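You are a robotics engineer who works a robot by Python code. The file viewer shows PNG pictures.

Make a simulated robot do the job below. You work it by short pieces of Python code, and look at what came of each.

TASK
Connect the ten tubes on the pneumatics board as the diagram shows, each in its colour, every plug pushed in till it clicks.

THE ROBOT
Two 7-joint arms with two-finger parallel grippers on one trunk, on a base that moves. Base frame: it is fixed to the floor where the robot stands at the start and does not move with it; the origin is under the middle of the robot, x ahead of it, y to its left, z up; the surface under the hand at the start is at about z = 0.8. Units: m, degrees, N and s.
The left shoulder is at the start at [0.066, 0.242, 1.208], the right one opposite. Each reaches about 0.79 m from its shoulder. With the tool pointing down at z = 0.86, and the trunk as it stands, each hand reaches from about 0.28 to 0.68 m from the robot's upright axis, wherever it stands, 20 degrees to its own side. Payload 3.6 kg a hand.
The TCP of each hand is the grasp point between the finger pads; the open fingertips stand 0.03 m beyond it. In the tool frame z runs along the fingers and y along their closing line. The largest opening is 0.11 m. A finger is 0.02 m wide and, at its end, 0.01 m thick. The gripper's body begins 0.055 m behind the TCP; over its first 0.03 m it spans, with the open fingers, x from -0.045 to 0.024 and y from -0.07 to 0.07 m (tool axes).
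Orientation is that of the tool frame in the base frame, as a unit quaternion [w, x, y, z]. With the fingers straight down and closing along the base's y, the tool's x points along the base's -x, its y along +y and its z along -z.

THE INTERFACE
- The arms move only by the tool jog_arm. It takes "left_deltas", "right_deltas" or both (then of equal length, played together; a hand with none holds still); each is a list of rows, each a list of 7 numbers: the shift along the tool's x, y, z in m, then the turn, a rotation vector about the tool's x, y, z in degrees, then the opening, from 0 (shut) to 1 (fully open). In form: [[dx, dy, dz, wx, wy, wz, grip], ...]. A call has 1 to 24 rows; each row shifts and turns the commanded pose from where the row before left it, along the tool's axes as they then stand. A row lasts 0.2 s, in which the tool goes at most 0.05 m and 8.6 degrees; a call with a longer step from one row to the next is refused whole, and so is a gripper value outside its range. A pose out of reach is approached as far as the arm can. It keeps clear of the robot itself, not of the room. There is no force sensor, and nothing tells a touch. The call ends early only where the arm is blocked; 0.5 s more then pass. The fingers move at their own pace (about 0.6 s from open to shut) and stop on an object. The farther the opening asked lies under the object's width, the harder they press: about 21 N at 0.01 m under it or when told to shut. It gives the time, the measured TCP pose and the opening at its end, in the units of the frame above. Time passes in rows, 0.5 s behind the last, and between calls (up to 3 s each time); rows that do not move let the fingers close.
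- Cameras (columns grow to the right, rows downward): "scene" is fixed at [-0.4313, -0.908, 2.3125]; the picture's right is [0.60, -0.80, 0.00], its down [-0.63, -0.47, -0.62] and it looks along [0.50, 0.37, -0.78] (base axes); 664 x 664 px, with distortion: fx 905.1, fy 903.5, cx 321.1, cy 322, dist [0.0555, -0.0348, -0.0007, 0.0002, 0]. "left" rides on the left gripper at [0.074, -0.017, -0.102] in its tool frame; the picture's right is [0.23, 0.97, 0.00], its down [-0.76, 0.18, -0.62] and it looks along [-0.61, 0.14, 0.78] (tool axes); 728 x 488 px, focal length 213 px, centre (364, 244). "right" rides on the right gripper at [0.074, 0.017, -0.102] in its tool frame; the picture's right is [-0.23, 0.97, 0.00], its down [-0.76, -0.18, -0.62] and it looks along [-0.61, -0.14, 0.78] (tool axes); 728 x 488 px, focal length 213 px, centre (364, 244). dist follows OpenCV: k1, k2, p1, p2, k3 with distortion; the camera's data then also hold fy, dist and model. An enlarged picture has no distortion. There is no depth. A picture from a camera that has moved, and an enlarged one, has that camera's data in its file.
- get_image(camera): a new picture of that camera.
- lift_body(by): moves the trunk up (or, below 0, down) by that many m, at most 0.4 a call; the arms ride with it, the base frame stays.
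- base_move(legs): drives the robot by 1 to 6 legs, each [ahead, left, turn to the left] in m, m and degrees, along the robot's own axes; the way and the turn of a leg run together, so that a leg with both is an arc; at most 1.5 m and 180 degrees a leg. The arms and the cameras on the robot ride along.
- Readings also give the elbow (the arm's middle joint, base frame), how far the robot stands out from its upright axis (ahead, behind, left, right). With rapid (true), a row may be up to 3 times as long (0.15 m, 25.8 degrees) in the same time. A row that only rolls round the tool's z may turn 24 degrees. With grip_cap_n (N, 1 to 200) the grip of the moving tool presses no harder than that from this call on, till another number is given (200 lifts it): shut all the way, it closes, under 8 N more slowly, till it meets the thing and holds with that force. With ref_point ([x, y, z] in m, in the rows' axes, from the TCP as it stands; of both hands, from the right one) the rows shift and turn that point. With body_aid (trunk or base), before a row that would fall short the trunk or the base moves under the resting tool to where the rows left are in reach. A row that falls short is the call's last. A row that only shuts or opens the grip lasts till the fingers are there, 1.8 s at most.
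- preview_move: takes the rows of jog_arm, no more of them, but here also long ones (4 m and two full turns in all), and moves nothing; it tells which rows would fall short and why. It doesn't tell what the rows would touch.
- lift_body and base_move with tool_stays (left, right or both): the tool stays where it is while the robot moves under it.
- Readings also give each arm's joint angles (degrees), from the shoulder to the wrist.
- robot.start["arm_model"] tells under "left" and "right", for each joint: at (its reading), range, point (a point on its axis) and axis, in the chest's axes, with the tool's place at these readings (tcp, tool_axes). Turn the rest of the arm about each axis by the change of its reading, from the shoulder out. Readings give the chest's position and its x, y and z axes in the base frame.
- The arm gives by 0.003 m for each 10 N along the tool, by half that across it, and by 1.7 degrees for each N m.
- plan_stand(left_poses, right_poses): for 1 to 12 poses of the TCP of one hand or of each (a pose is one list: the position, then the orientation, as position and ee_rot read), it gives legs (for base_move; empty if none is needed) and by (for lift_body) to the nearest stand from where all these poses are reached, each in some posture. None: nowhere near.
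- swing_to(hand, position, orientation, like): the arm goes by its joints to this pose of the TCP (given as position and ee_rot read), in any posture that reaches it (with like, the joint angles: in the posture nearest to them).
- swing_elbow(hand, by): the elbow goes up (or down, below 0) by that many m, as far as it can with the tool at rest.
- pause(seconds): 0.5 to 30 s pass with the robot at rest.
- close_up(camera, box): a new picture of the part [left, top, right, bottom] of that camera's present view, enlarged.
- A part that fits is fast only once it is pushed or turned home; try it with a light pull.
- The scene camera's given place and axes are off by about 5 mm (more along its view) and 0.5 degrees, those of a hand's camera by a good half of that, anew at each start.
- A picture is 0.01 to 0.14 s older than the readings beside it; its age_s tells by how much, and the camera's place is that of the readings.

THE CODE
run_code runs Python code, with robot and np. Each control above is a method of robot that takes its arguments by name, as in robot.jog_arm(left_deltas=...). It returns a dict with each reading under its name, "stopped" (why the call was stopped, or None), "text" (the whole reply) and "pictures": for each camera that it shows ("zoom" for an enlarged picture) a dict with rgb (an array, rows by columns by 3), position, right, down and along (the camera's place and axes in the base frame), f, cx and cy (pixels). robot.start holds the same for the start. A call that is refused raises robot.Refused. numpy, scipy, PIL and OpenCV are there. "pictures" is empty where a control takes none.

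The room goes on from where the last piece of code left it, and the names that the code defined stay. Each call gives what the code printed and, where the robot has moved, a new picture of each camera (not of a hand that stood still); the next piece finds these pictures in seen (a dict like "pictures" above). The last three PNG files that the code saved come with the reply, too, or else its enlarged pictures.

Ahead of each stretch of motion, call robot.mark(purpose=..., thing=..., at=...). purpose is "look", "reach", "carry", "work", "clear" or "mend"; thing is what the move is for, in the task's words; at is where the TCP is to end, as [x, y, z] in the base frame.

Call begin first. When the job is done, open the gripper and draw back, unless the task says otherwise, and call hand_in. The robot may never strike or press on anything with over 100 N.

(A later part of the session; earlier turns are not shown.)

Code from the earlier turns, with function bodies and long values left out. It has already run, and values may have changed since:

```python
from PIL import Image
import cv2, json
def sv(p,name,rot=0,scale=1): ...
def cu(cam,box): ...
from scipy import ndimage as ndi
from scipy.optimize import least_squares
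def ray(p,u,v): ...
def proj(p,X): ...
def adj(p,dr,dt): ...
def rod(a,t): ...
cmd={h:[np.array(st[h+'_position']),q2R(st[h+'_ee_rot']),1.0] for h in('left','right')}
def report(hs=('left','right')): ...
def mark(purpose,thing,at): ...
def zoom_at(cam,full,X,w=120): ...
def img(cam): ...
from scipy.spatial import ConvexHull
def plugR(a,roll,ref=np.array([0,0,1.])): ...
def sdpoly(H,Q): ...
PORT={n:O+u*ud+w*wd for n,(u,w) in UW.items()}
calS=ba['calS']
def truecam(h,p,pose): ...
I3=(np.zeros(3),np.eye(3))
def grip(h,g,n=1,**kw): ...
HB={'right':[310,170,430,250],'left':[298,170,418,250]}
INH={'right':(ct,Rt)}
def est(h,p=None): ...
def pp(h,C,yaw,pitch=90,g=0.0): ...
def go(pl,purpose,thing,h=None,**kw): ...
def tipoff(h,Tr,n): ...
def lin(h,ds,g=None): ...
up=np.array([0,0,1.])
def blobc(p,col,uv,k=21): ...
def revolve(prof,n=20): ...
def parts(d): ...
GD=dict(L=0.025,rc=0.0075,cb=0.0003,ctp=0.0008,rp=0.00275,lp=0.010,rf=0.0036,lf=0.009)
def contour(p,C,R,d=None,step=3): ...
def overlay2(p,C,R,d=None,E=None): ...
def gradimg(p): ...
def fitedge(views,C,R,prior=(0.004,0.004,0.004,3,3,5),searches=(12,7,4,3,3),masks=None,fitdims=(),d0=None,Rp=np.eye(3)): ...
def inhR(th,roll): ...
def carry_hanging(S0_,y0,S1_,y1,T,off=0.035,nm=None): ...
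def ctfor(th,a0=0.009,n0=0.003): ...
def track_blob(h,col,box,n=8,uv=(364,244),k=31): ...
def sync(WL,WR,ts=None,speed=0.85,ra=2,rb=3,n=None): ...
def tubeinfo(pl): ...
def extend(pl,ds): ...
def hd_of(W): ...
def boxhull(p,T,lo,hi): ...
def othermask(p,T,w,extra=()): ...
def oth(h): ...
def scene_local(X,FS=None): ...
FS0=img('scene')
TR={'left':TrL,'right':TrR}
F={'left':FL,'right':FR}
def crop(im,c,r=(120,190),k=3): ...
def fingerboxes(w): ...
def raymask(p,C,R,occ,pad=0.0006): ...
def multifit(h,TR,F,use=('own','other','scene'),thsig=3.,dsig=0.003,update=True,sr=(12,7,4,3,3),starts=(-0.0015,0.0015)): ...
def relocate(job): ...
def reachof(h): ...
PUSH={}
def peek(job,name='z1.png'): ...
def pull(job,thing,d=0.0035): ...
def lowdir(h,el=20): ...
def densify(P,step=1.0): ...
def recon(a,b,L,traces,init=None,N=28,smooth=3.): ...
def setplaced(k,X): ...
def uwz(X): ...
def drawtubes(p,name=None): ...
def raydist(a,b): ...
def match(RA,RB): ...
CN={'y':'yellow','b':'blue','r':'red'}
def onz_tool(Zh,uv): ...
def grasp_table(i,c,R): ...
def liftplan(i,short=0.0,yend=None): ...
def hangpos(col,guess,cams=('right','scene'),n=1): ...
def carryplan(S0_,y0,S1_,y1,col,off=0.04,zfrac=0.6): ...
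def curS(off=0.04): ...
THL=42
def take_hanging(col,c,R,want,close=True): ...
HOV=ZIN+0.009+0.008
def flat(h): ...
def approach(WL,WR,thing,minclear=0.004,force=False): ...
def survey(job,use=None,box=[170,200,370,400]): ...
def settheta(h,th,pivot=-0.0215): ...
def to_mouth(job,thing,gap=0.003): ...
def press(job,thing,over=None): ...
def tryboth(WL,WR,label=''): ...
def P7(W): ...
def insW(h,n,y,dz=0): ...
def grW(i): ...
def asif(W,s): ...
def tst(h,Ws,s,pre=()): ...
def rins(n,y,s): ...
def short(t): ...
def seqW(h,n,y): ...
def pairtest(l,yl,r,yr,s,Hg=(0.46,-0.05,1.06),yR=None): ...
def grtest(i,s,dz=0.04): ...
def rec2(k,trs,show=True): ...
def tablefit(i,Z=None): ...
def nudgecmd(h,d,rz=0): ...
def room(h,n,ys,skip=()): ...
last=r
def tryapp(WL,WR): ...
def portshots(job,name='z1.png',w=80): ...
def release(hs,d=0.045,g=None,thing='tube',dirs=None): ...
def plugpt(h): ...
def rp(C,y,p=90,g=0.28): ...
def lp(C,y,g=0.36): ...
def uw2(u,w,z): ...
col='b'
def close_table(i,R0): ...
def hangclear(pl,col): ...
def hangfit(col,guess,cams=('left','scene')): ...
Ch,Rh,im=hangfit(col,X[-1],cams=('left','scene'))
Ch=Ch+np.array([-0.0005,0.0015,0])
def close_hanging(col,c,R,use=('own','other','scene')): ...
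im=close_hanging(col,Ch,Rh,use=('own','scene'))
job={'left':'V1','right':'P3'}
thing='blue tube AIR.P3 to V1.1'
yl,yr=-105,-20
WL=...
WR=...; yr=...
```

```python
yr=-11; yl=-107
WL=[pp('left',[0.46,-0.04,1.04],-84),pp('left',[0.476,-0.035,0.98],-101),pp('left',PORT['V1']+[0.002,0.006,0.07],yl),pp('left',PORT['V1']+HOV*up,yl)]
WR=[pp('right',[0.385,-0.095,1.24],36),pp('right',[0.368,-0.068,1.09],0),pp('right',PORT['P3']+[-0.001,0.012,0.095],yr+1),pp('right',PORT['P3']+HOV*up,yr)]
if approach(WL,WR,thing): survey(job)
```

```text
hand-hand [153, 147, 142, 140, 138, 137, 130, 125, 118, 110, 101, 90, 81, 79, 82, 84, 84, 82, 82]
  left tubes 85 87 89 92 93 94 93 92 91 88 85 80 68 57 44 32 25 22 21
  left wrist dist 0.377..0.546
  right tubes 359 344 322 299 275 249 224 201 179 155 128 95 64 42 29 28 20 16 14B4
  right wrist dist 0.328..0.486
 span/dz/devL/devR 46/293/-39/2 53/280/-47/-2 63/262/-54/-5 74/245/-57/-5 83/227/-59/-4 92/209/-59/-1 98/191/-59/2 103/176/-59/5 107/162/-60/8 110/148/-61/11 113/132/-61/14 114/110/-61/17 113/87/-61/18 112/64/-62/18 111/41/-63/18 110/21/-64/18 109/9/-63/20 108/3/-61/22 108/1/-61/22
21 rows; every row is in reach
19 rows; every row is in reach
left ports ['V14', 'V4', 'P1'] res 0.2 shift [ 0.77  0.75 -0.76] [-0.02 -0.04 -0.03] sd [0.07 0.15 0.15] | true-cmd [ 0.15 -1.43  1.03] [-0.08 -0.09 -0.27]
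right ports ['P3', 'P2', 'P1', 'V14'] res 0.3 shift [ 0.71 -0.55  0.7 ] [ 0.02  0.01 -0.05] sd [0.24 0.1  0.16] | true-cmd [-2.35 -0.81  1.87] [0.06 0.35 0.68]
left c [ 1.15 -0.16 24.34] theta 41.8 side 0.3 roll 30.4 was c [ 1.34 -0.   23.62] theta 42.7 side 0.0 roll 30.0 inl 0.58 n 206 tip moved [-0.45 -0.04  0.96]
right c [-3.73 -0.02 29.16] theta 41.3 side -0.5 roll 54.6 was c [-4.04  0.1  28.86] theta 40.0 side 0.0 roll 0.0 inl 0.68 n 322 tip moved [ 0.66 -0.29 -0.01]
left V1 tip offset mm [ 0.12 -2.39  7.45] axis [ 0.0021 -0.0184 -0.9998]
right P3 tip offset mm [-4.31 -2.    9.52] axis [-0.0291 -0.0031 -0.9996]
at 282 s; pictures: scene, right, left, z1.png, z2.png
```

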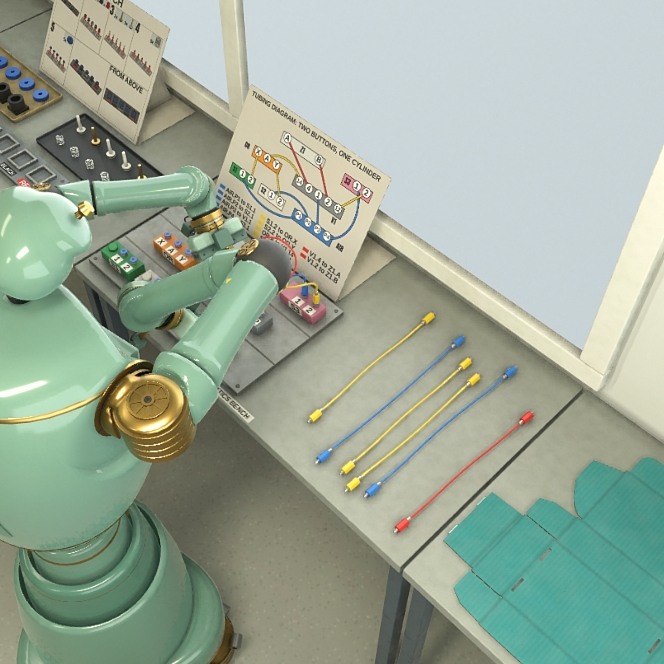

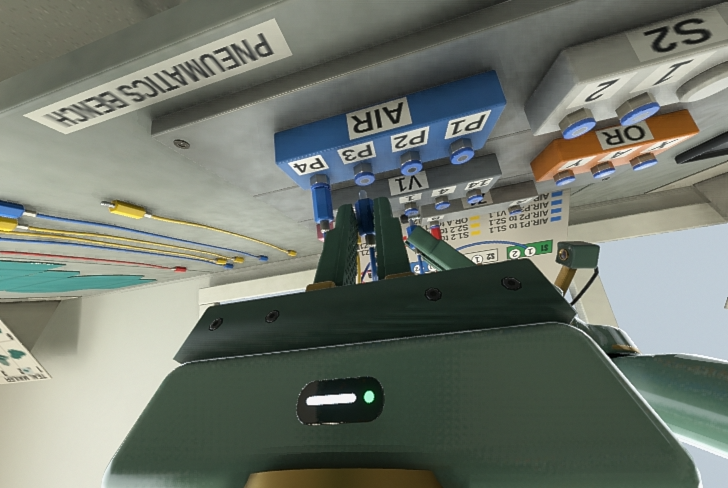

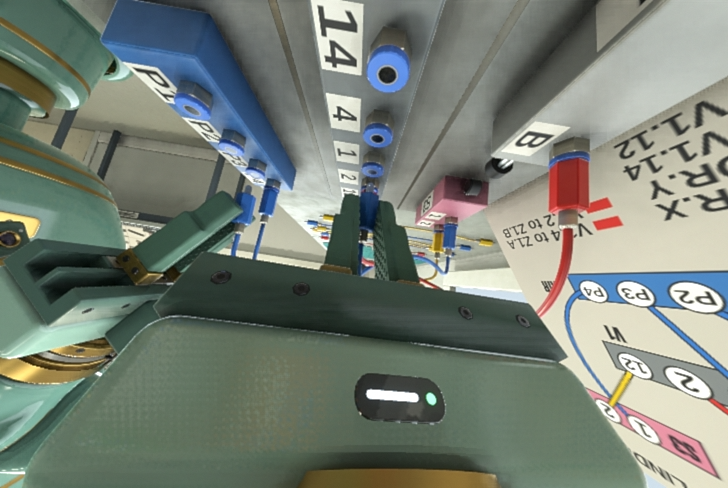

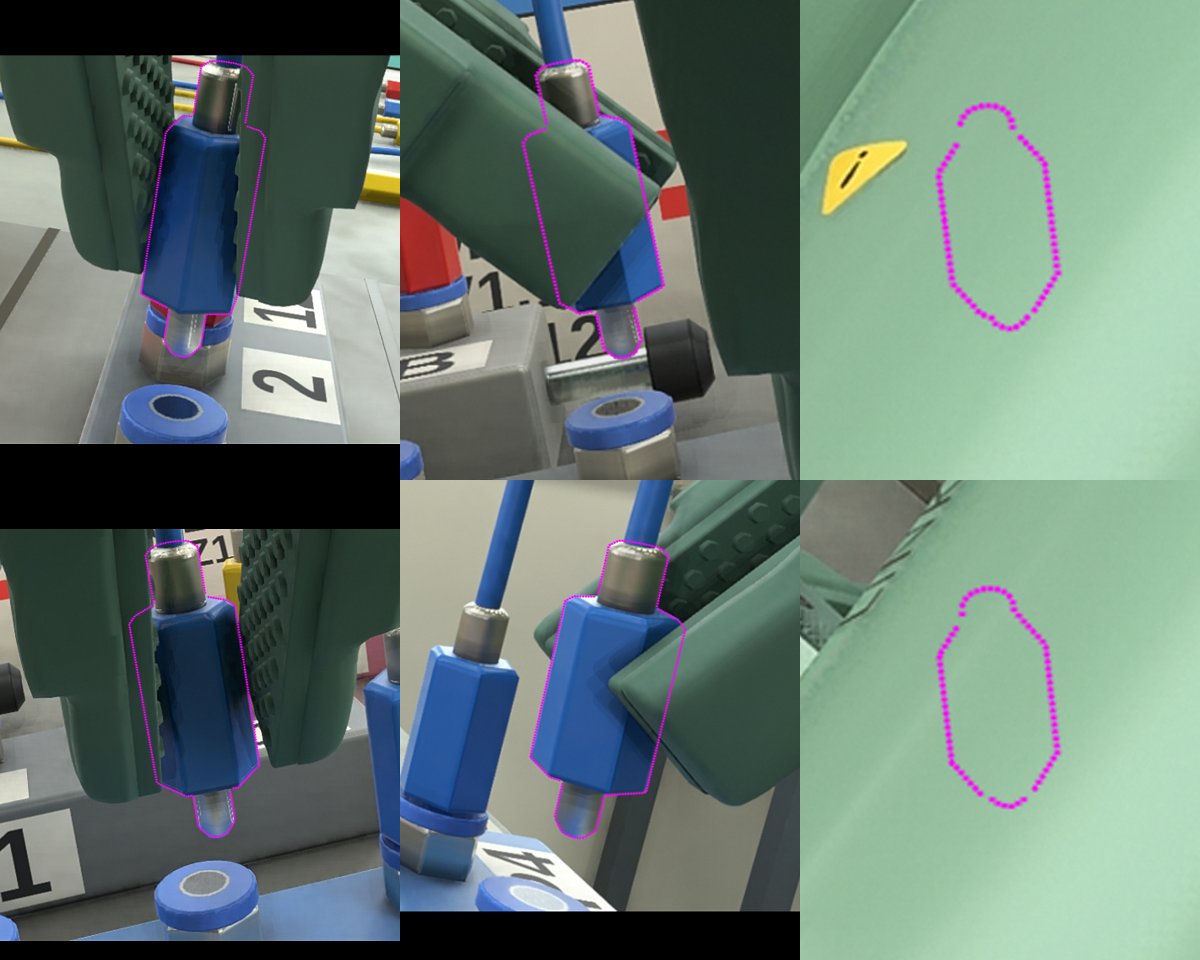

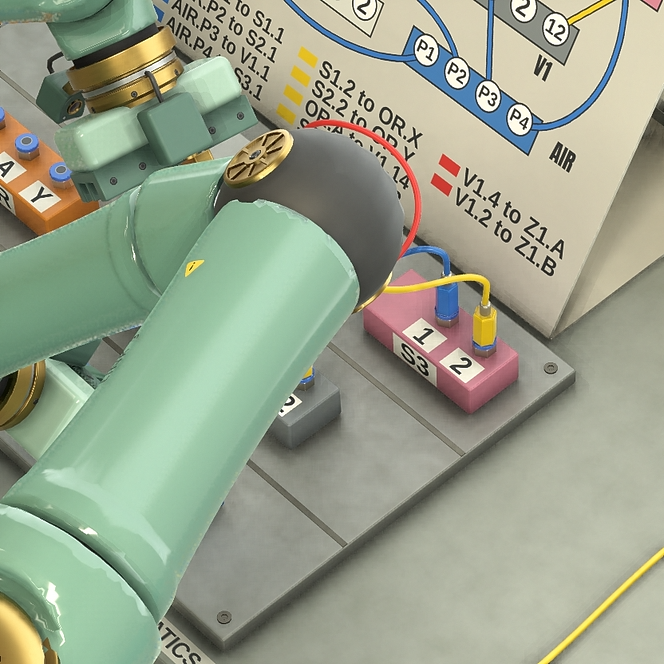

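```python
to_mouth(job,thing); relocate(job); portshots(job)
```

```text
3 rows; every row is in reach
left ports ['V14', 'P1'] res 0.2 shift [ 0.67 -0.17  0.27] [-0.01  0.04  0.04] sd [0.1  0.19 0.21] | true-cmd [ 0.1  -1.32  0.88] [-0.15  0.03 -0.26]
right ports ['P2', 'V14'] res 0.3 shift [ 1.07 -1.07  0.48] [-0.03  0.03 -0.06] sd [0.63 0.14 0.34] | true-cmd [-0.54  0.2   1.64] [0.14 0.25 0.47]
left V1 tip offset mm [-0.13  0.07  2.87]
right P3 tip offset mm [1.87 1.   2.8 ]
at 283 s; pictures: scene, right, left, z1.png
```

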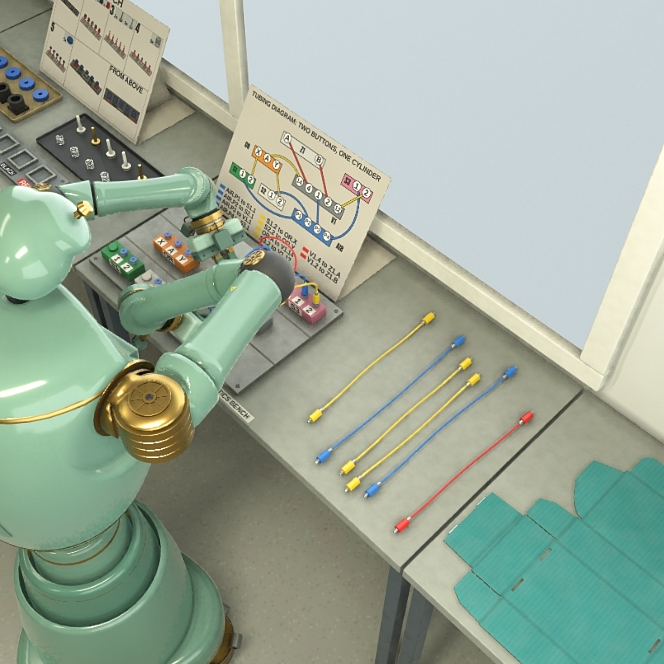

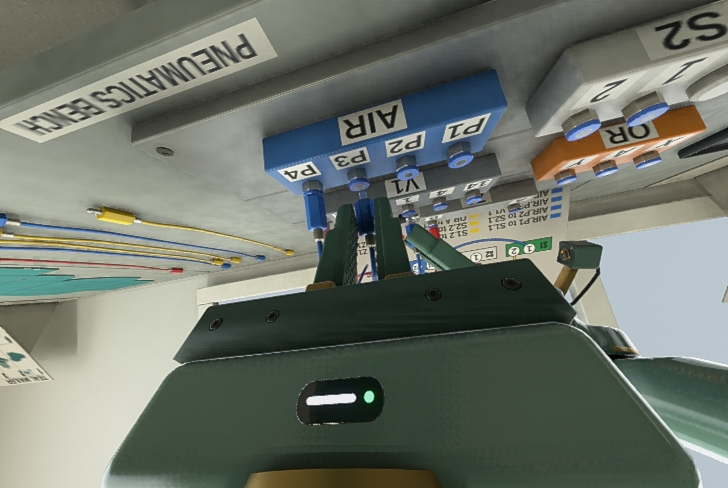

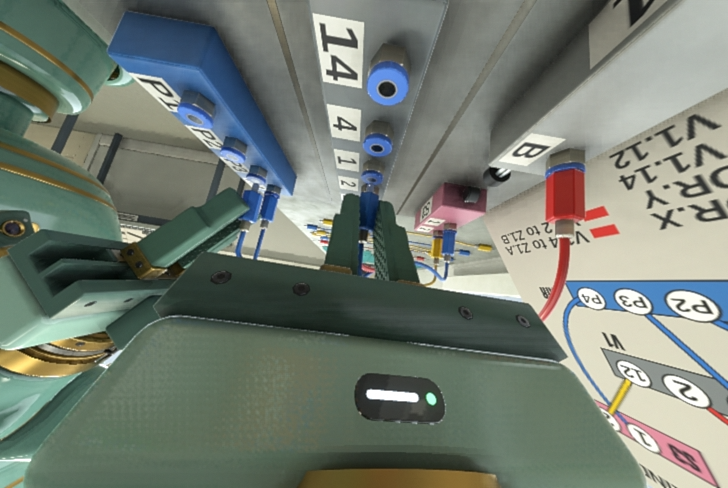

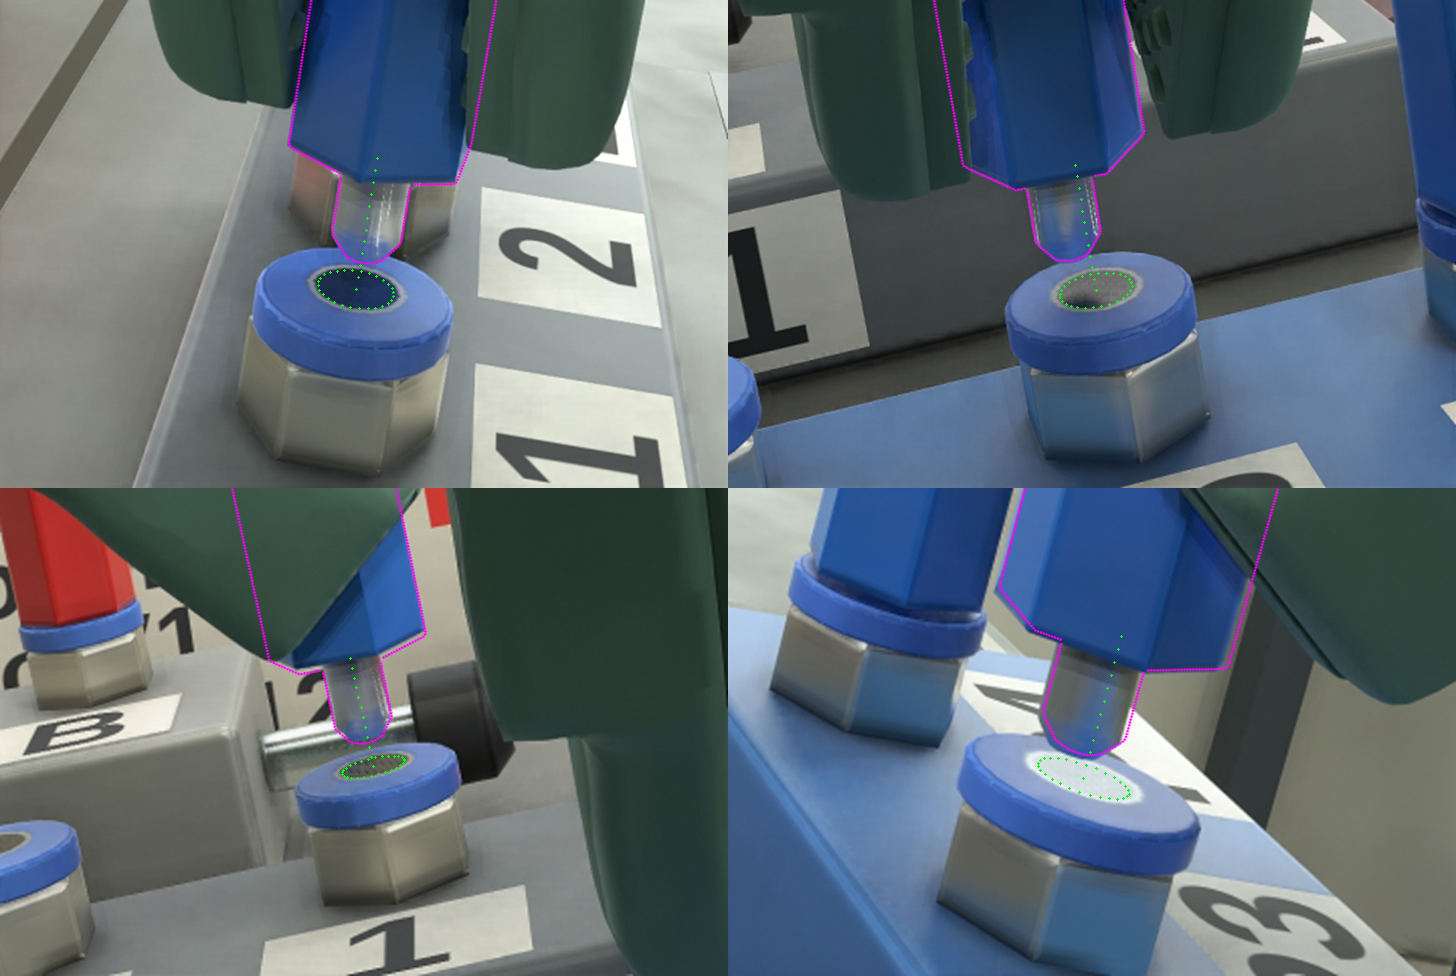

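```python
def ease(job,thing,depth=0.0005):
    pl={}
    for h,n in job.items():
        t=tipoff(h,TR[h],n); lat=-np.r_[t[:2],0]; pl[h]=lin(h,[lat-up*t[2]*0.3,lat-up*(t[2]+depth)])
    go(pl,'work',thing,quiet=True); relocate(job); portshots(job)
ease(job,thing); report()
```

```text
2 rows; every row is in reach
left ports ['V14', 'V4', 'P1'] res 0.5 shift [ 0.3  -0.17 -0.55] [-0.05  0.01  0.08] sd [0.07 0.16 0.14] | true-cmd [-0.08 -0.84  1.64] [-0.24 -0.   -0.26]
right ports ['P2', 'V4', 'V14'] res 0.6 shift [ 0.3  -0.64 -0.2 ] [-0.06  0.09  0.02] sd [0.55 0.13 0.3 ] | true-cmd [-0.84  0.33  1.96] [0.   0.2  0.45]
left V1 tip offset mm [-0.16  0.42  0.28]
right P3 tip offset mm [-0.27  0.03 -0.16]
left P [ 0.4759 -0.031   0.8916] meas-cmd mm [0.12 0.4  1.  ] rot [-0.15  0.03 -0.4 ] w 0.0119 q [ 70  18 -72  60 130 -85 -53]
right P [ 0.3428 -0.0648  0.8927] meas-cmd mm [-2.05 -0.18  2.33] rot [0.1  0.11 0.41] w 0.014 q [  94   -2 -122  111   78 -110  172]
at 284 s; pictures: scene, z1.png
```

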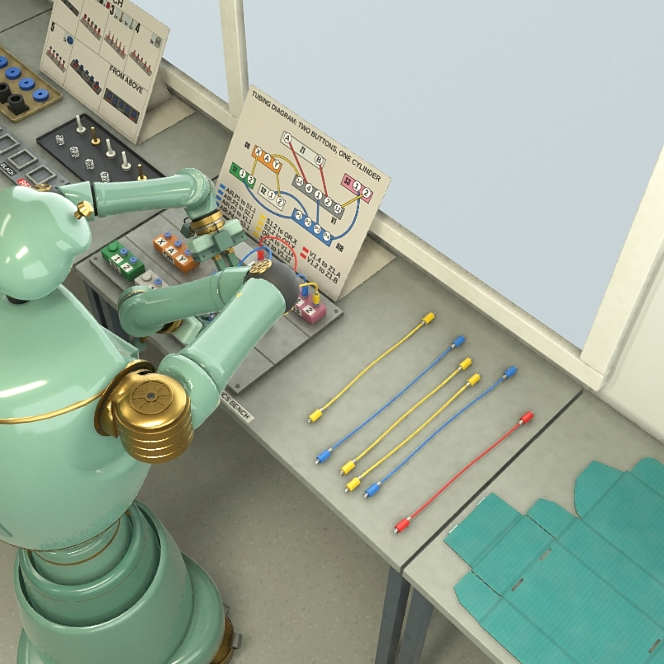

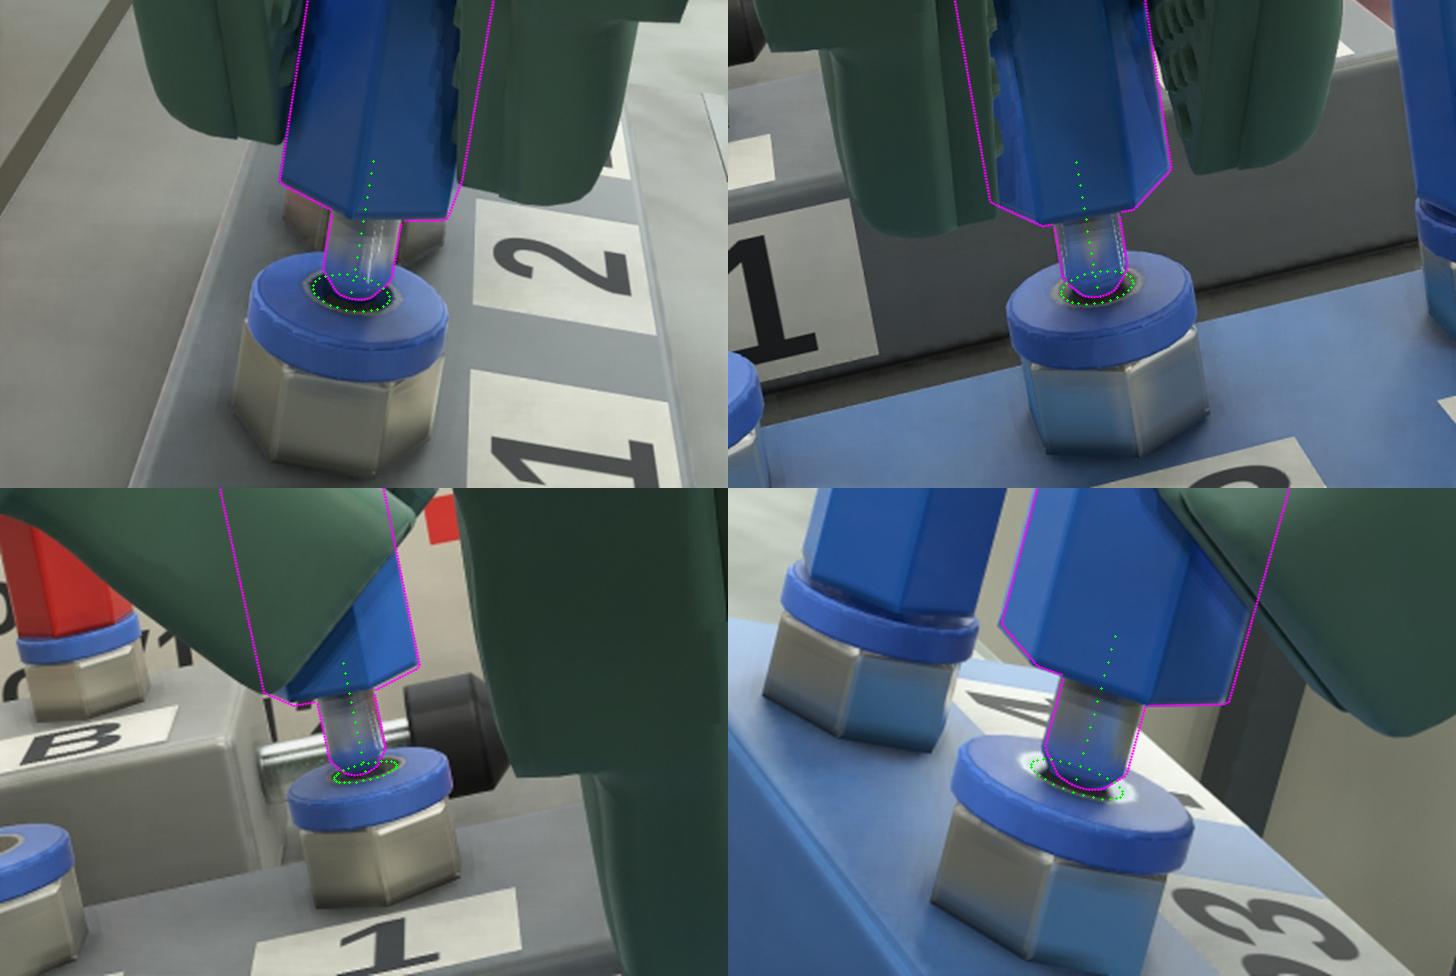

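```python
def press(job,thing,over=None):
    pl={}; gm=max(tipoff(h,TR[h],n)[2] for h,n in job.items())
    for h,n in job.items():
        t=tipoff(h,TR[h],n); lat=-np.r_[t[:2],0]; gap=t[2]
        ov=(over or {}).get(h) or float(np.interp(reachof(h),[0.3,0.62],[0.007,0.0095])); PUSH[h]=ov
        zs=([gap*0.25,gap] if gm>0.0012 else [gap+0.001])+[gap+0.004,gap+0.008,gap+0.009+ov*0.4,gap+0.009+ov*0.8,gap+0.009+ov]
        pl[h]=lin(h,[lat-up*z for z in zs]); print(h,'reach %.2f over %.1f'%(reachof(h),ov*1e3))
    go(pl,'work',thing,quiet=True)
press(job,thing); peek(job); report()
```

```text
left reach 0.52 over 8.7
right reach 0.42 over 8.0
6 rows; every row is in reach
left V1 tip offset mm [-0.71 -0.28 -9.24] true-cmd [-1.  -0.7 10. ]
right P3 tip offset mm [ -0.45   1.29 -11.39] true-cmd [-2.2  1.9  7. ]
left P [ 0.4743 -0.0325  0.8816] meas-cmd mm [-1.64 -0.69  8.99] rot [-0.79 -0.26 -0.25] w 0.0119 q [ 69  18 -72  57 130 -85 -56]
right P [ 0.3425 -0.0636  0.8804] meas-cmd mm [-2.62  1.05  6.85] rot [-0.23 -1.1   0.32] w 0.014 q [  87    1 -118  109   75 -117  170]
at 285 s; pictures: scene, right, left, z1.png
```

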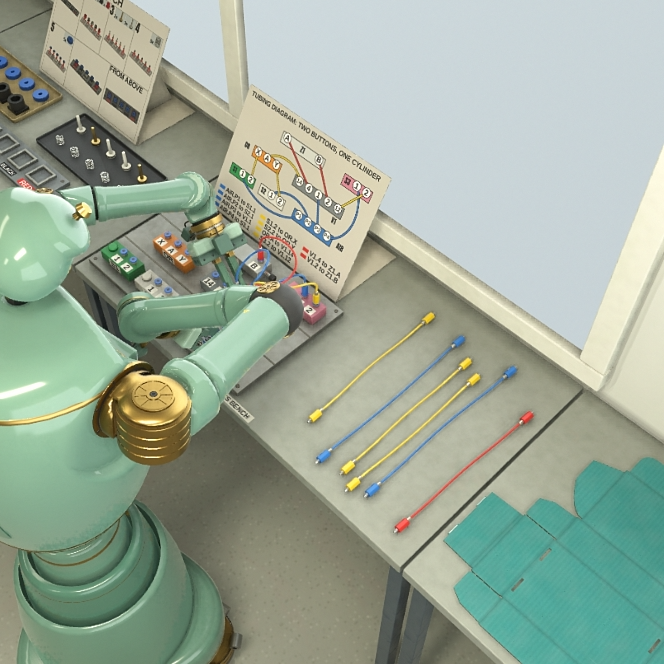

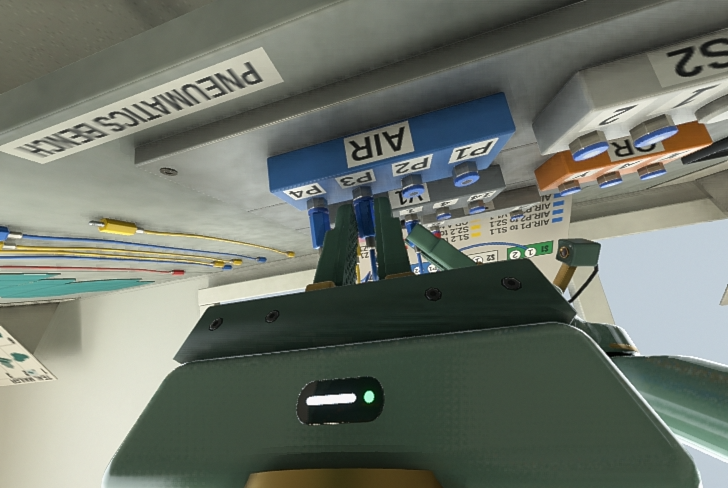

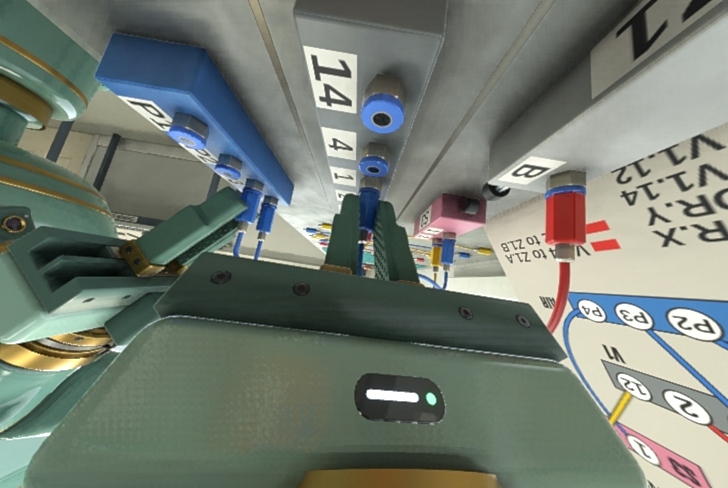

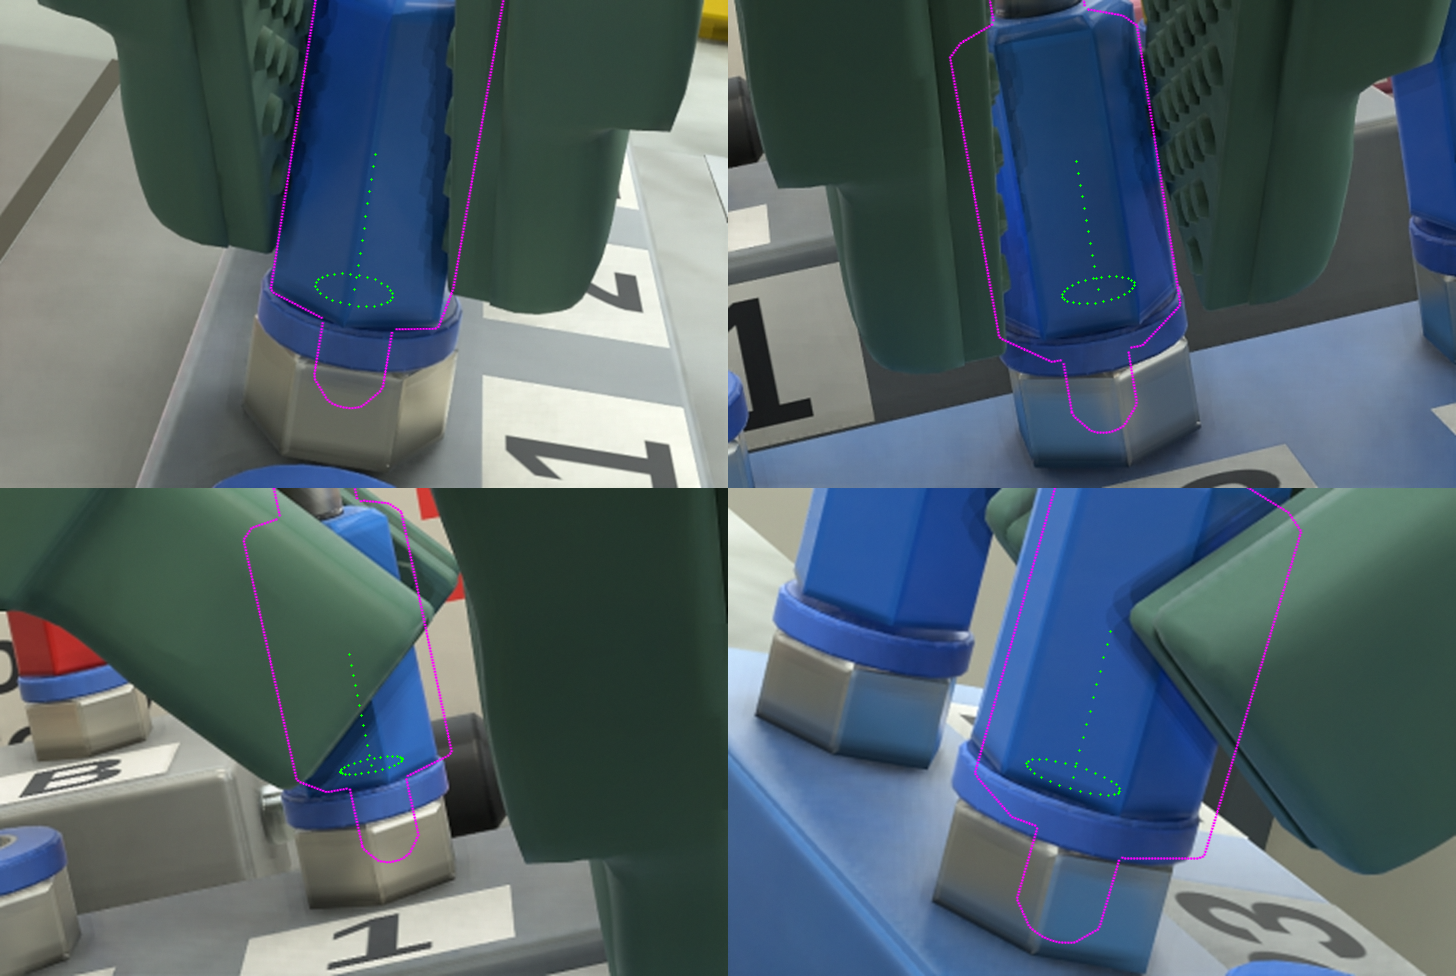

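```python
pull(job,thing); peek(job); sv(cu('scene',[170,200,370,400]),'z2.png')
ims=[]
for g in cmd:
    Ft=truecam(g,F[g],TR[g]); ims.append(zoom_at(g,Ft,(PORT['P4']+PORT['P3'])/2+0.002*up,54 if g=='left' else 100)['rgb'][::-1,::-1])
Image.fromarray(np.hstack(ims)).save('z3.png')
```

```text
3 rows; every row is in reach
left V1 tip offset mm [ -0.73  -0.48 -10.5 ] true-cmd [-0.7 -1.5 -3.3]
right P3 tip offset mm [-0.13  1.33 -9.48] true-cmd [-0.6  1.6 -1.8]
at 286 s; pictures: scene, z1.png, z2.png, z3.png
```

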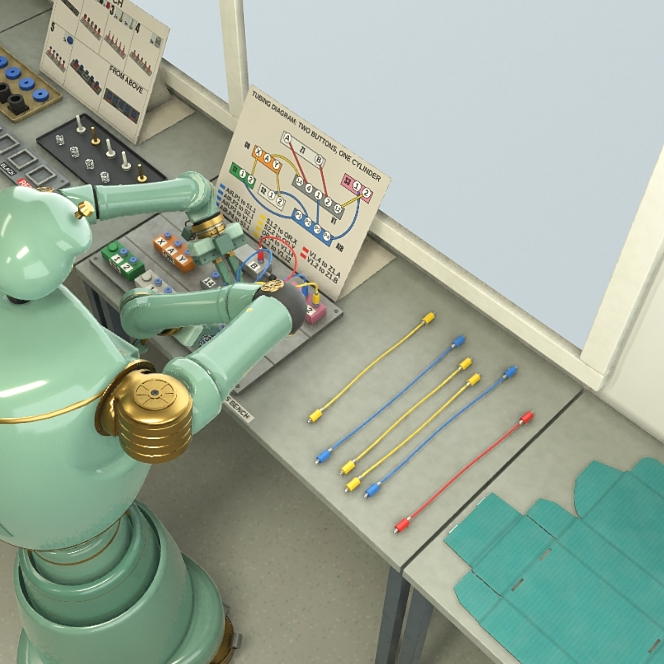

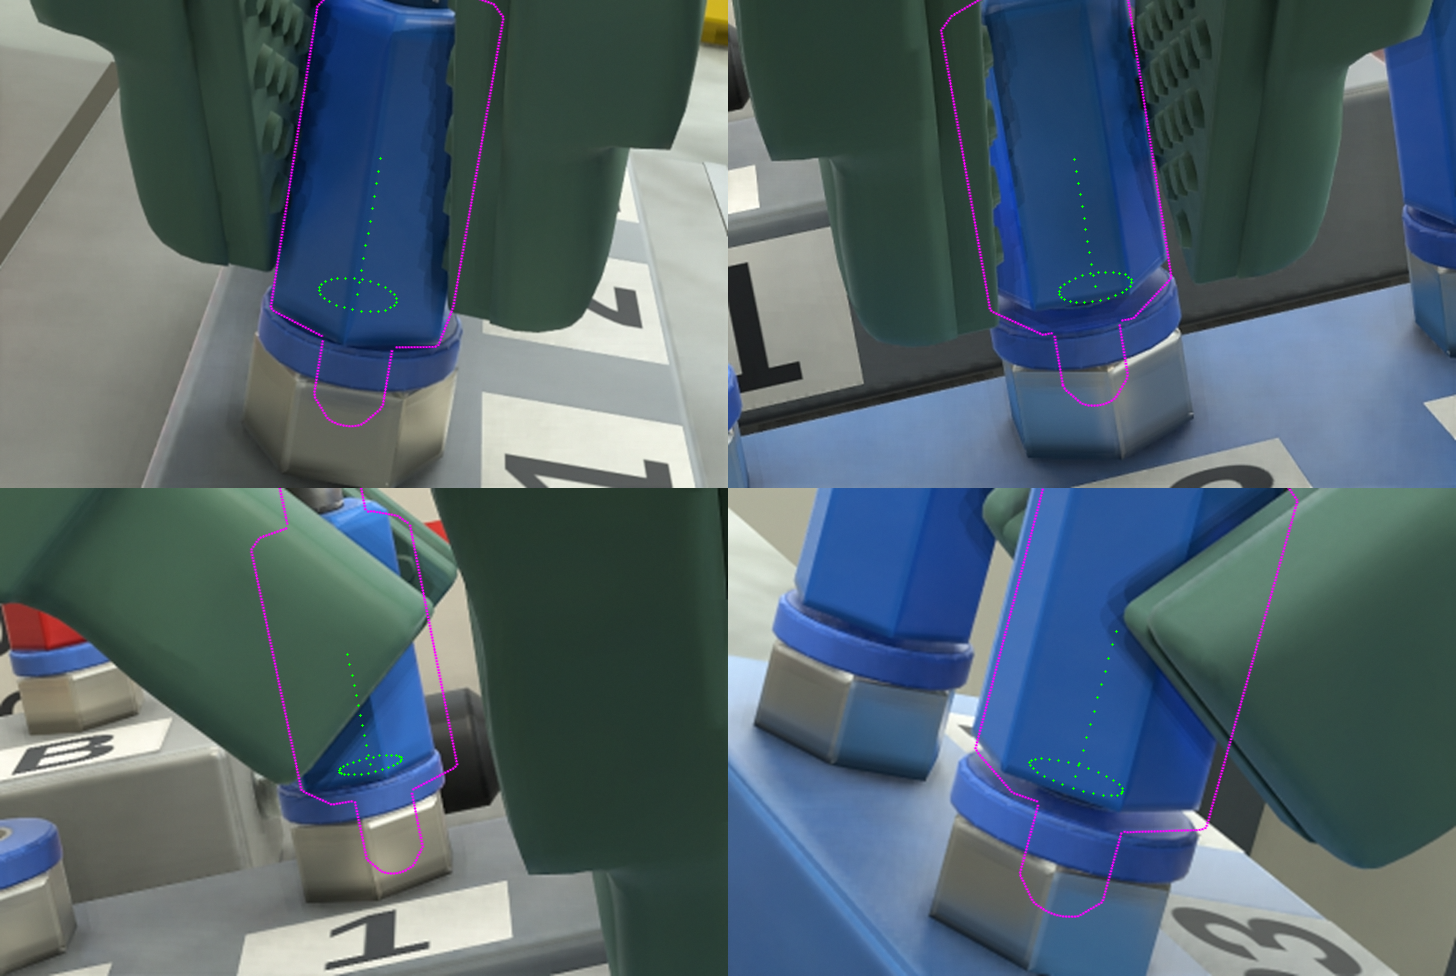

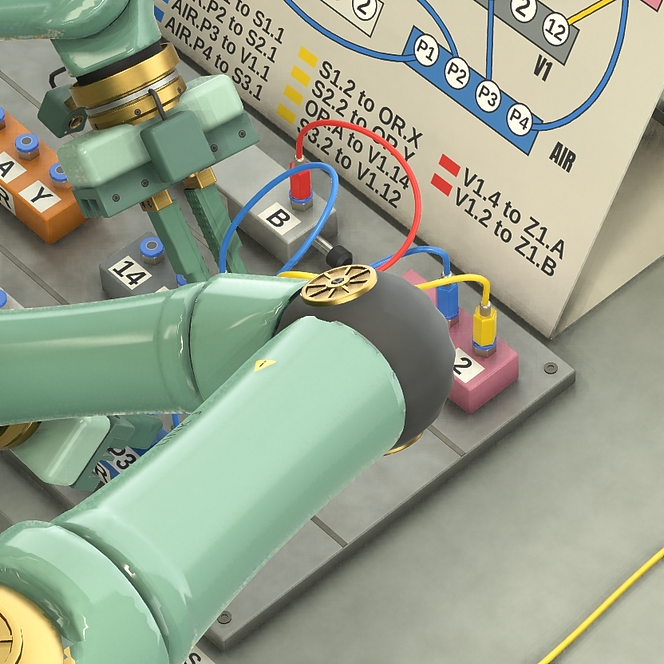

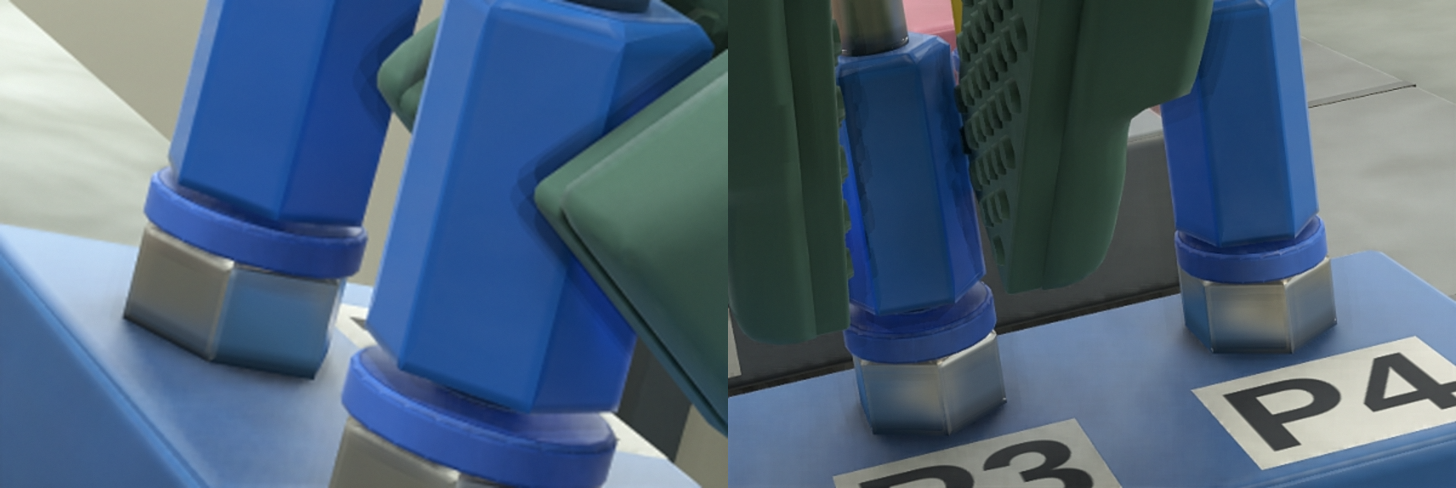

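```python
def edgesnap(g,Q,N,sr):
    t=np.arange(-sr-1,sr+1.1,.5); S=Q[:,None]+t[None,:,None]*N[:,None]
    V=np.stack([ndi.map_coordinates(g[...,ch],[S[...,1],S[...,0]],order=1,mode='nearest') for ch in range(3)],-1); D=np.linalg.norm(V[:,4:]-V[:,:-4],axis=-1); tt=t[2:-2]
    i=(D*np.exp(-0.5*(tt/(0.9*sr))**2)).argmax(1); j=np.arange(len(i)); good=(D[j,i]>4)&(i>0)&(i<len(tt)-1); i=np.clip(i,1,len(tt)-2)
    a,b,c_=D[j,i-1],D[j,i],D[j,i+1]; return tt[i]+0.5*np.clip((a-c_)/(2*np.minimum(a-2*b+c_,-1e-6)),-1,1),good
COL_=[0.008,0.003]
def colletpts(p,X,rc,hc):
    U=proj(p,revolve([(-0.0004,rc),(-hc+0.0003,rc),(-hc,rc-0.0003)],48)+X); H=U[ConvexHull(U).vertices]
    E=np.roll(H,-1,0)-H; l=np.linalg.norm(E,axis=1); s=np.r_[0,np.cumsum(l)]; t=np.arange(1,s[-1],2.); i=np.searchsorted(s,t)-1
    Q=H[i]+E[i]*((t-s[i])/l[i])[:,None]; N=np.c_[E[i,1],-E[i,0]]/l[i,None]; dn=proj(p,X-0.01*up)-proj(p,X); dn/=np.linalg.norm(dn); ok=N@dn>-0.15
    return Q[ok],N[ok],H
def colletfit(p,X,dims=False):
    g=gradimg(p); best=None; sc=p['f']/((X-p['position'])@p['along'])*1e-3
    for sx in(-1,0,1):
      for sy in(-1,0,1):
        x=np.array([sx*sc,sy*sc,0,0])
        for sr in(max(5,sc*0.8),4,3):
            Q,N,_=colletpts(p,X,COL_[0]+x[2]*1e-3,COL_[1]+x[3]*1e-3); Q=Q+x[:2]; off,good=edgesnap(g,Q,N,sr); E=(Q+off[:,None]*N)[good]
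            if len(E)<10: break
            s=least_squares(lambda x:np.r_[sdpoly(colletpts(p,X,COL_[0]+x[2]*1e-3,COL_[1]+x[3]*1e-3)[2],E-x[:2]),x[2]*(0.1 if dims else 30),x[3]*30],x,loss='cauchy',f_scale=0.8,max_nfev=12); x=s.x; inl=(np.abs(s.fun[:-2])<0.8).sum()/len(Q)
        else:
            if best is None or inl>best[0]: best=(inl,x)
    return best
def seat(cam,n,col,w=None,T=None,Fu=None):
    X=PORT[n]
    if cam=='scene': p=adj(zoom_at('scene',adj(FS0,*calS),X+0.014*up,60),*calS)
    else:
        Ft=truecam(cam,F[cam],TR[cam]); w=w or int(np.clip(213*0.085/((X-Ft['position'])@Ft['along']),60,260)); p=truecam(cam,zoom_at(cam,Ft,X+0.013*up,w),TR[cam])
    inl,x=colletfit(p,X); p['cx']=p['cx']+x[0]; p['cy']=p['cy']+x[1]; best=None
    for roll in(0,15,30,45):
        for z in(0.0002,0.0015):
            def mk(Q,N,p=p): return sdpoly(colletpts(p,X,*COL_)[2],Q)>2
            dn=proj(p,X-0.01*up)-proj(p,X); dn/=np.linalg.norm(dn); u0=proj(p,X)
            o=fitedge([p],X+(0.0125+z)*up,plugR([0,0,-1],roll,np.array([1.,0,0])),prior=(.00005,.00005,.002,.5,.5,12),searches=(8,5,3,3),masks=[lambda Q,N:mk(Q,N)&((Q-u0)@dn<0)])
            if best is None or o[2]['inl']>best[2]['inl']: best=o
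    c,R,inf=best; gap=(c[2]-X[2]-0.0125)*1e3; print(cam,n,'gap %.2f mm'%gap,'tilt %.1f'%np.degrees(np.hypot(*R[:2,2])),'inl collet %.2f plug %.2f'%(inl,inf['inl']))
    im=overlay2(p,c,R)
    for q in colletpts(p,X,*COL_)[0][::2]: cv2.circle(im,tuple(np.round(q*16).astype(int).tolist()),10,(0,255,0),-1,cv2.LINE_AA,4)
    uv=proj(p,X+0.014*up); s=p['f']*0.034/((X-p['position'])@p['along']); im=cv2.warpAffine(im,np.array([[300/s,0,150-uv[0]*300/s],[0,300/s,240-uv[1]*300/s]]),(300,480),flags=cv2.INTER_CUBIC)
    return gap,(im if cam=='scene' else im[::-1,::-1])
for cam,n in(('right','P2'),('left','V4'),('left','P1')):
    Ft=truecam(cam,F[cam],TR[cam]); p=truecam(cam,zoom_at(cam,Ft,PORT[n],90),TR[cam]); print(cam,n,colletfit(p,PORT[n],dims=True))
out=[seat(*a) for a in(('right','P3','b'),('right','P4','b'),('left','P3','b'),('left','P4','b'),('left','ZB','r'),('left','V1','b'),('left','S3.1','b'),('left','S3.2','y'),('right','V1','b'),('right','ZB','r'))]
Image.fromarray(np.vstack([np.hstack([o[1] for o in out[:5]]),np.hstack([o[1] for o in out[5:]])])).save('z1.png')
```

```text
right P2 (np.float64(0.917910447761194), array([13.6947, -8.1487, -0.1757, -0.0019]))
left V4 (np.float64(0.9116022099447514), array([ -5.3375, -17.1532,  -0.3514,   0.0017]))
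left P1 (np.float64(0.90625), array([  3.0812, -13.8285,  -0.262 ,   0.1779]))
right P3 gap -1.30 mm tilt 1.2 inl collet 0.95 plug 0.39
right P4 gap 1.01 mm tilt 0.2 inl collet 1.00 plug 0.60
left P3 gap 1.57 mm tilt 0.9 inl collet 1.00 plug 0.62
left P4 gap 0.23 mm tilt 8.0 inl collet 0.97 plug 0.71
left ZB gap -0.73 mm tilt 0.4 inl collet 0.93 plug 0.73
left V1 gap 0.21 mm tilt 14.1 inl collet 0.99 plug 0.33
left S3.1 gap -1.29 mm tilt 0.4 inl collet 0.94 plug 0.86
left S3.2 gap 0.14 mm tilt 0.4 inl collet 0.76 plug 0.45
right V1 gap -0.05 mm tilt 0.2 inl collet 1.00 plug 0.41
right ZB gap -0.10 mm tilt 0.8 inl collet 0.70 plug 0.08
at 286 s; pictures: z1.png
```

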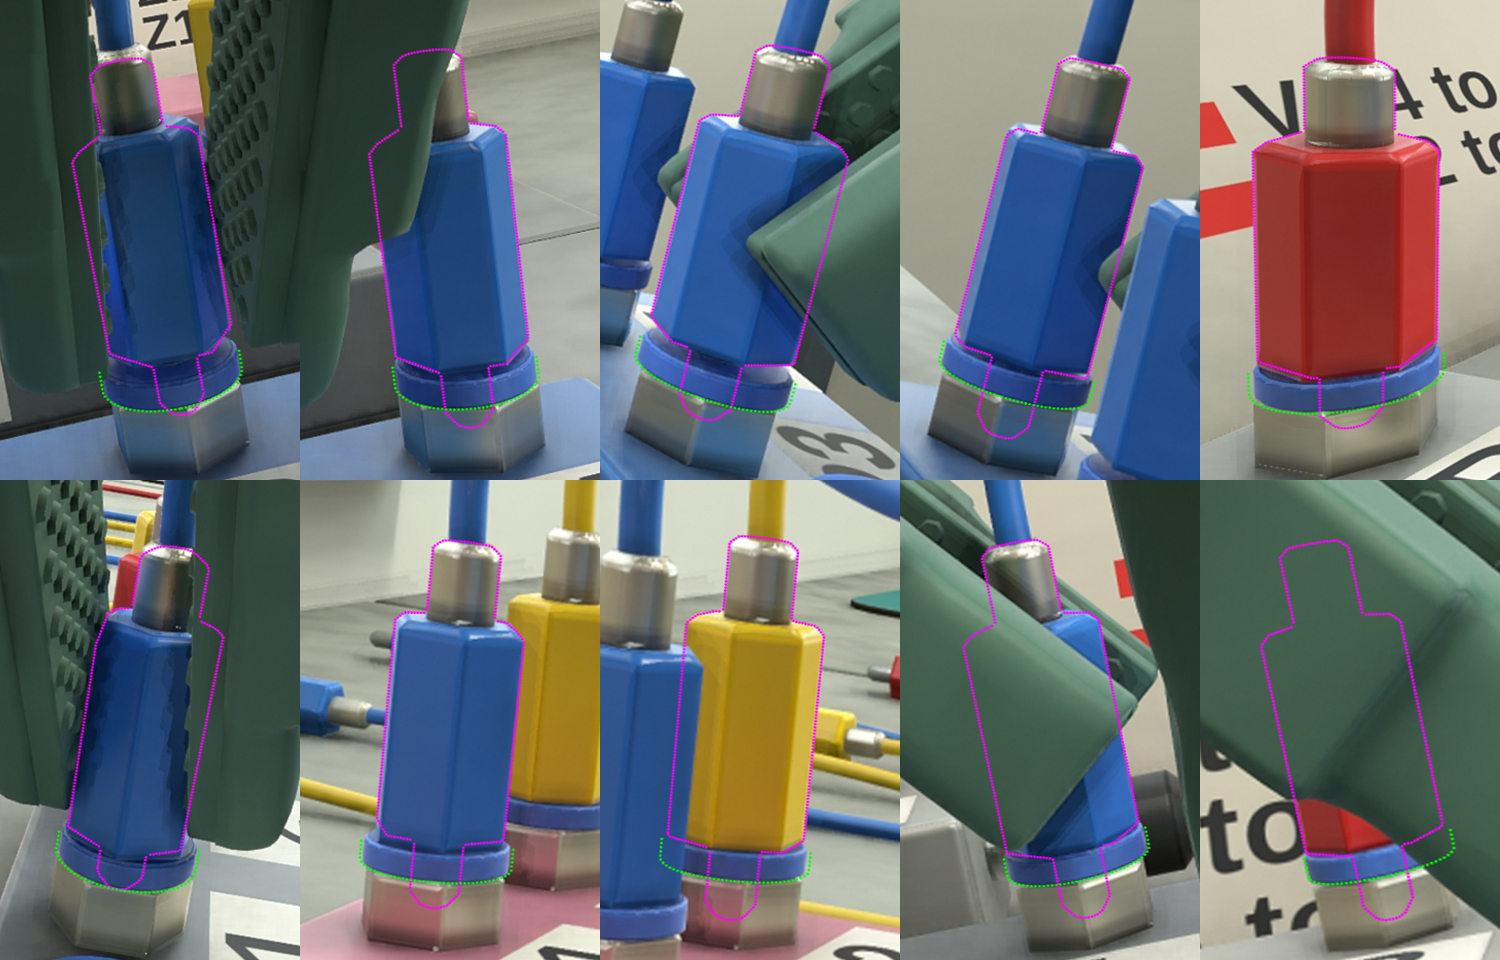

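```python
COL_=[0.00775,0.003]
def zfit(p,X,occ=None):
    g=gradimg(p); best=None; dn=proj(p,X-0.01*up)-proj(p,X); dn/=np.linalg.norm(dn); u0=proj(p,X+0.002*up); R0=plugR([0,0,-1],0,np.array([1.,0,0]))
    def un(x): return X+(0.0125+x[0]*1e-3)*up,R0@rod([0,0,1],np.radians(x[1]))
    for roll in(0,15,30,45):
        for z in(0,1.0,2.0):
            x=np.array([z,roll],float)
            for sr in(7,4,3):
                c,R=un(x); (Q,N,K),_=contour(p,c,R); ok=(K!=1)&((Q-u0)@dn<0)
                if occ: ok&=raymask(p,c,R,occ)(Q,N)
                Q,N,K=Q[ok],N[ok],K[ok]; off,good=edgesnap(g,Q,N,sr); E=(Q+off[:,None]*N)[good]; Kg=K[good]; P3=parts(GD)
                def f(x):
                    c,R=un(x); out=[]
                    for k in(0,2):
                        if (Kg==k).any(): U=proj(p,P3[k]@R.T+c); out.append(sdpoly(U[ConvexHull(U).vertices],E[Kg==k]))
                    return np.concatenate(out)
                s=least_squares(f,x,loss='cauchy',f_scale=0.8,x_scale=[0.3,3],max_nfev=12); x=s.x
            inl=(np.abs(s.fun)<0.9).sum()/len(Q)
            if best is None or inl>best[0]: best=(inl,x)
    return best[0],best[1],*un(best[1])
def seat(cam,n,w=None):
    X=PORT[n]
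    if cam=='scene': p=adj(zoom_at('scene',adj(FS0,*calS),X+0.014*up,60),*calS)
    else:
        Ft=truecam(cam,F[cam],TR[cam]); w=w or int(np.clip(213*0.085/((X-Ft['position'])@Ft['along']),60,260)); p=truecam(cam,zoom_at(cam,Ft,X+0.013*up,w),TR[cam])
    inl,x=colletfit(p,X); p['cx']=p['cx']+x[0]; p['cy']=p['cy']+x[1]
    occ=[(TR[h],lo,hi) for h in cmd for lo,hi in fingerboxes(last[h+'_width']+0.0005)]
    i2,x,c,R=zfit(p,X,occ); print(cam,n,'gap %.2f mm'%x[0],'inl collet %.2f plug %.2f'%(inl,i2))
    im=overlay2(p,c,R)
    for q in colletpts(p,X,*COL_)[0][::2]: cv2.circle(im,tuple(np.round(q*16).astype(int).tolist()),10,(0,255,0),-1,cv2.LINE_AA,4)
    uv=proj(p,X+0.014*up); s=p['f']*0.034/((X-p['position'])@p['along']); im=cv2.warpAffine(im,np.array([[300/s,0,150-uv[0]*300/s],[0,300/s,240-uv[1]*300/s]]),(300,480),flags=cv2.INTER_CUBIC)
    return x[0],(im if cam=='scene' else im[::-1,::-1])
def seats(items,name='z1.png'):
    out=[seat(*a)[1] for a in items]; k=min(5,len(out))
    while len(out)%k: out.append(np.zeros_like(out[0]))
    Image.fromarray(np.vstack([np.hstack(out[j:j+k]) for j in range(0,len(out),k)])).save(name)
relocate(job)
seats([('right','P3'),('right','P4'),('left','P3'),('left','P4'),('left','ZB'),('left','V1'),('left','S3.1'),('left','S3.2'),('right','V1'),('scene','ZB')])
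```

```text
left ports ['V14', 'P1'] res 0.3 shift [0.63 0.29 0.78] [-0.    0.09  0.04] sd [0.11 0.21 0.2 ] | true-cmd [-0.08 -1.26 -2.51] [ 0.07  0.17 -0.38]
right ports ['P2'] res 0.1 shift [-0.07 -1.29 -0.03] [-0.01  0.   -0.01] sd [0.83 0.12 0.36] | true-cmd [-0.67  0.3  -1.84] [0.09 0.74 0.44]
left V1 tip offset mm [-0.15 -0.2  -9.71]
right P3 tip offset mm [-0.21  0.03 -9.51]
right P3 gap 1.19 mm inl collet 0.95 plug 0.28
right P4 gap 0.90 mm inl collet 1.00 plug 0.75
left P3 gap 1.14 mm inl collet 0.98 plug 0.28
left P4 gap 0.79 mm inl collet 0.96 plug 0.76
left ZB gap -0.05 mm inl collet 0.94 plug 0.61
left V1 gap 0.28 mm inl collet 0.99 plug 0.33
left S3.1 gap 0.09 mm inl collet 0.96 plug 0.50
left S3.2 gap 0.16 mm inl collet 0.75 plug 0.43
right V1 gap -0.11 mm inl collet 0.98 plug 0.74
scene ZB gap 0.30 mm inl collet 1.00 plug 0.53
at 286 s; pictures: z1.png
```

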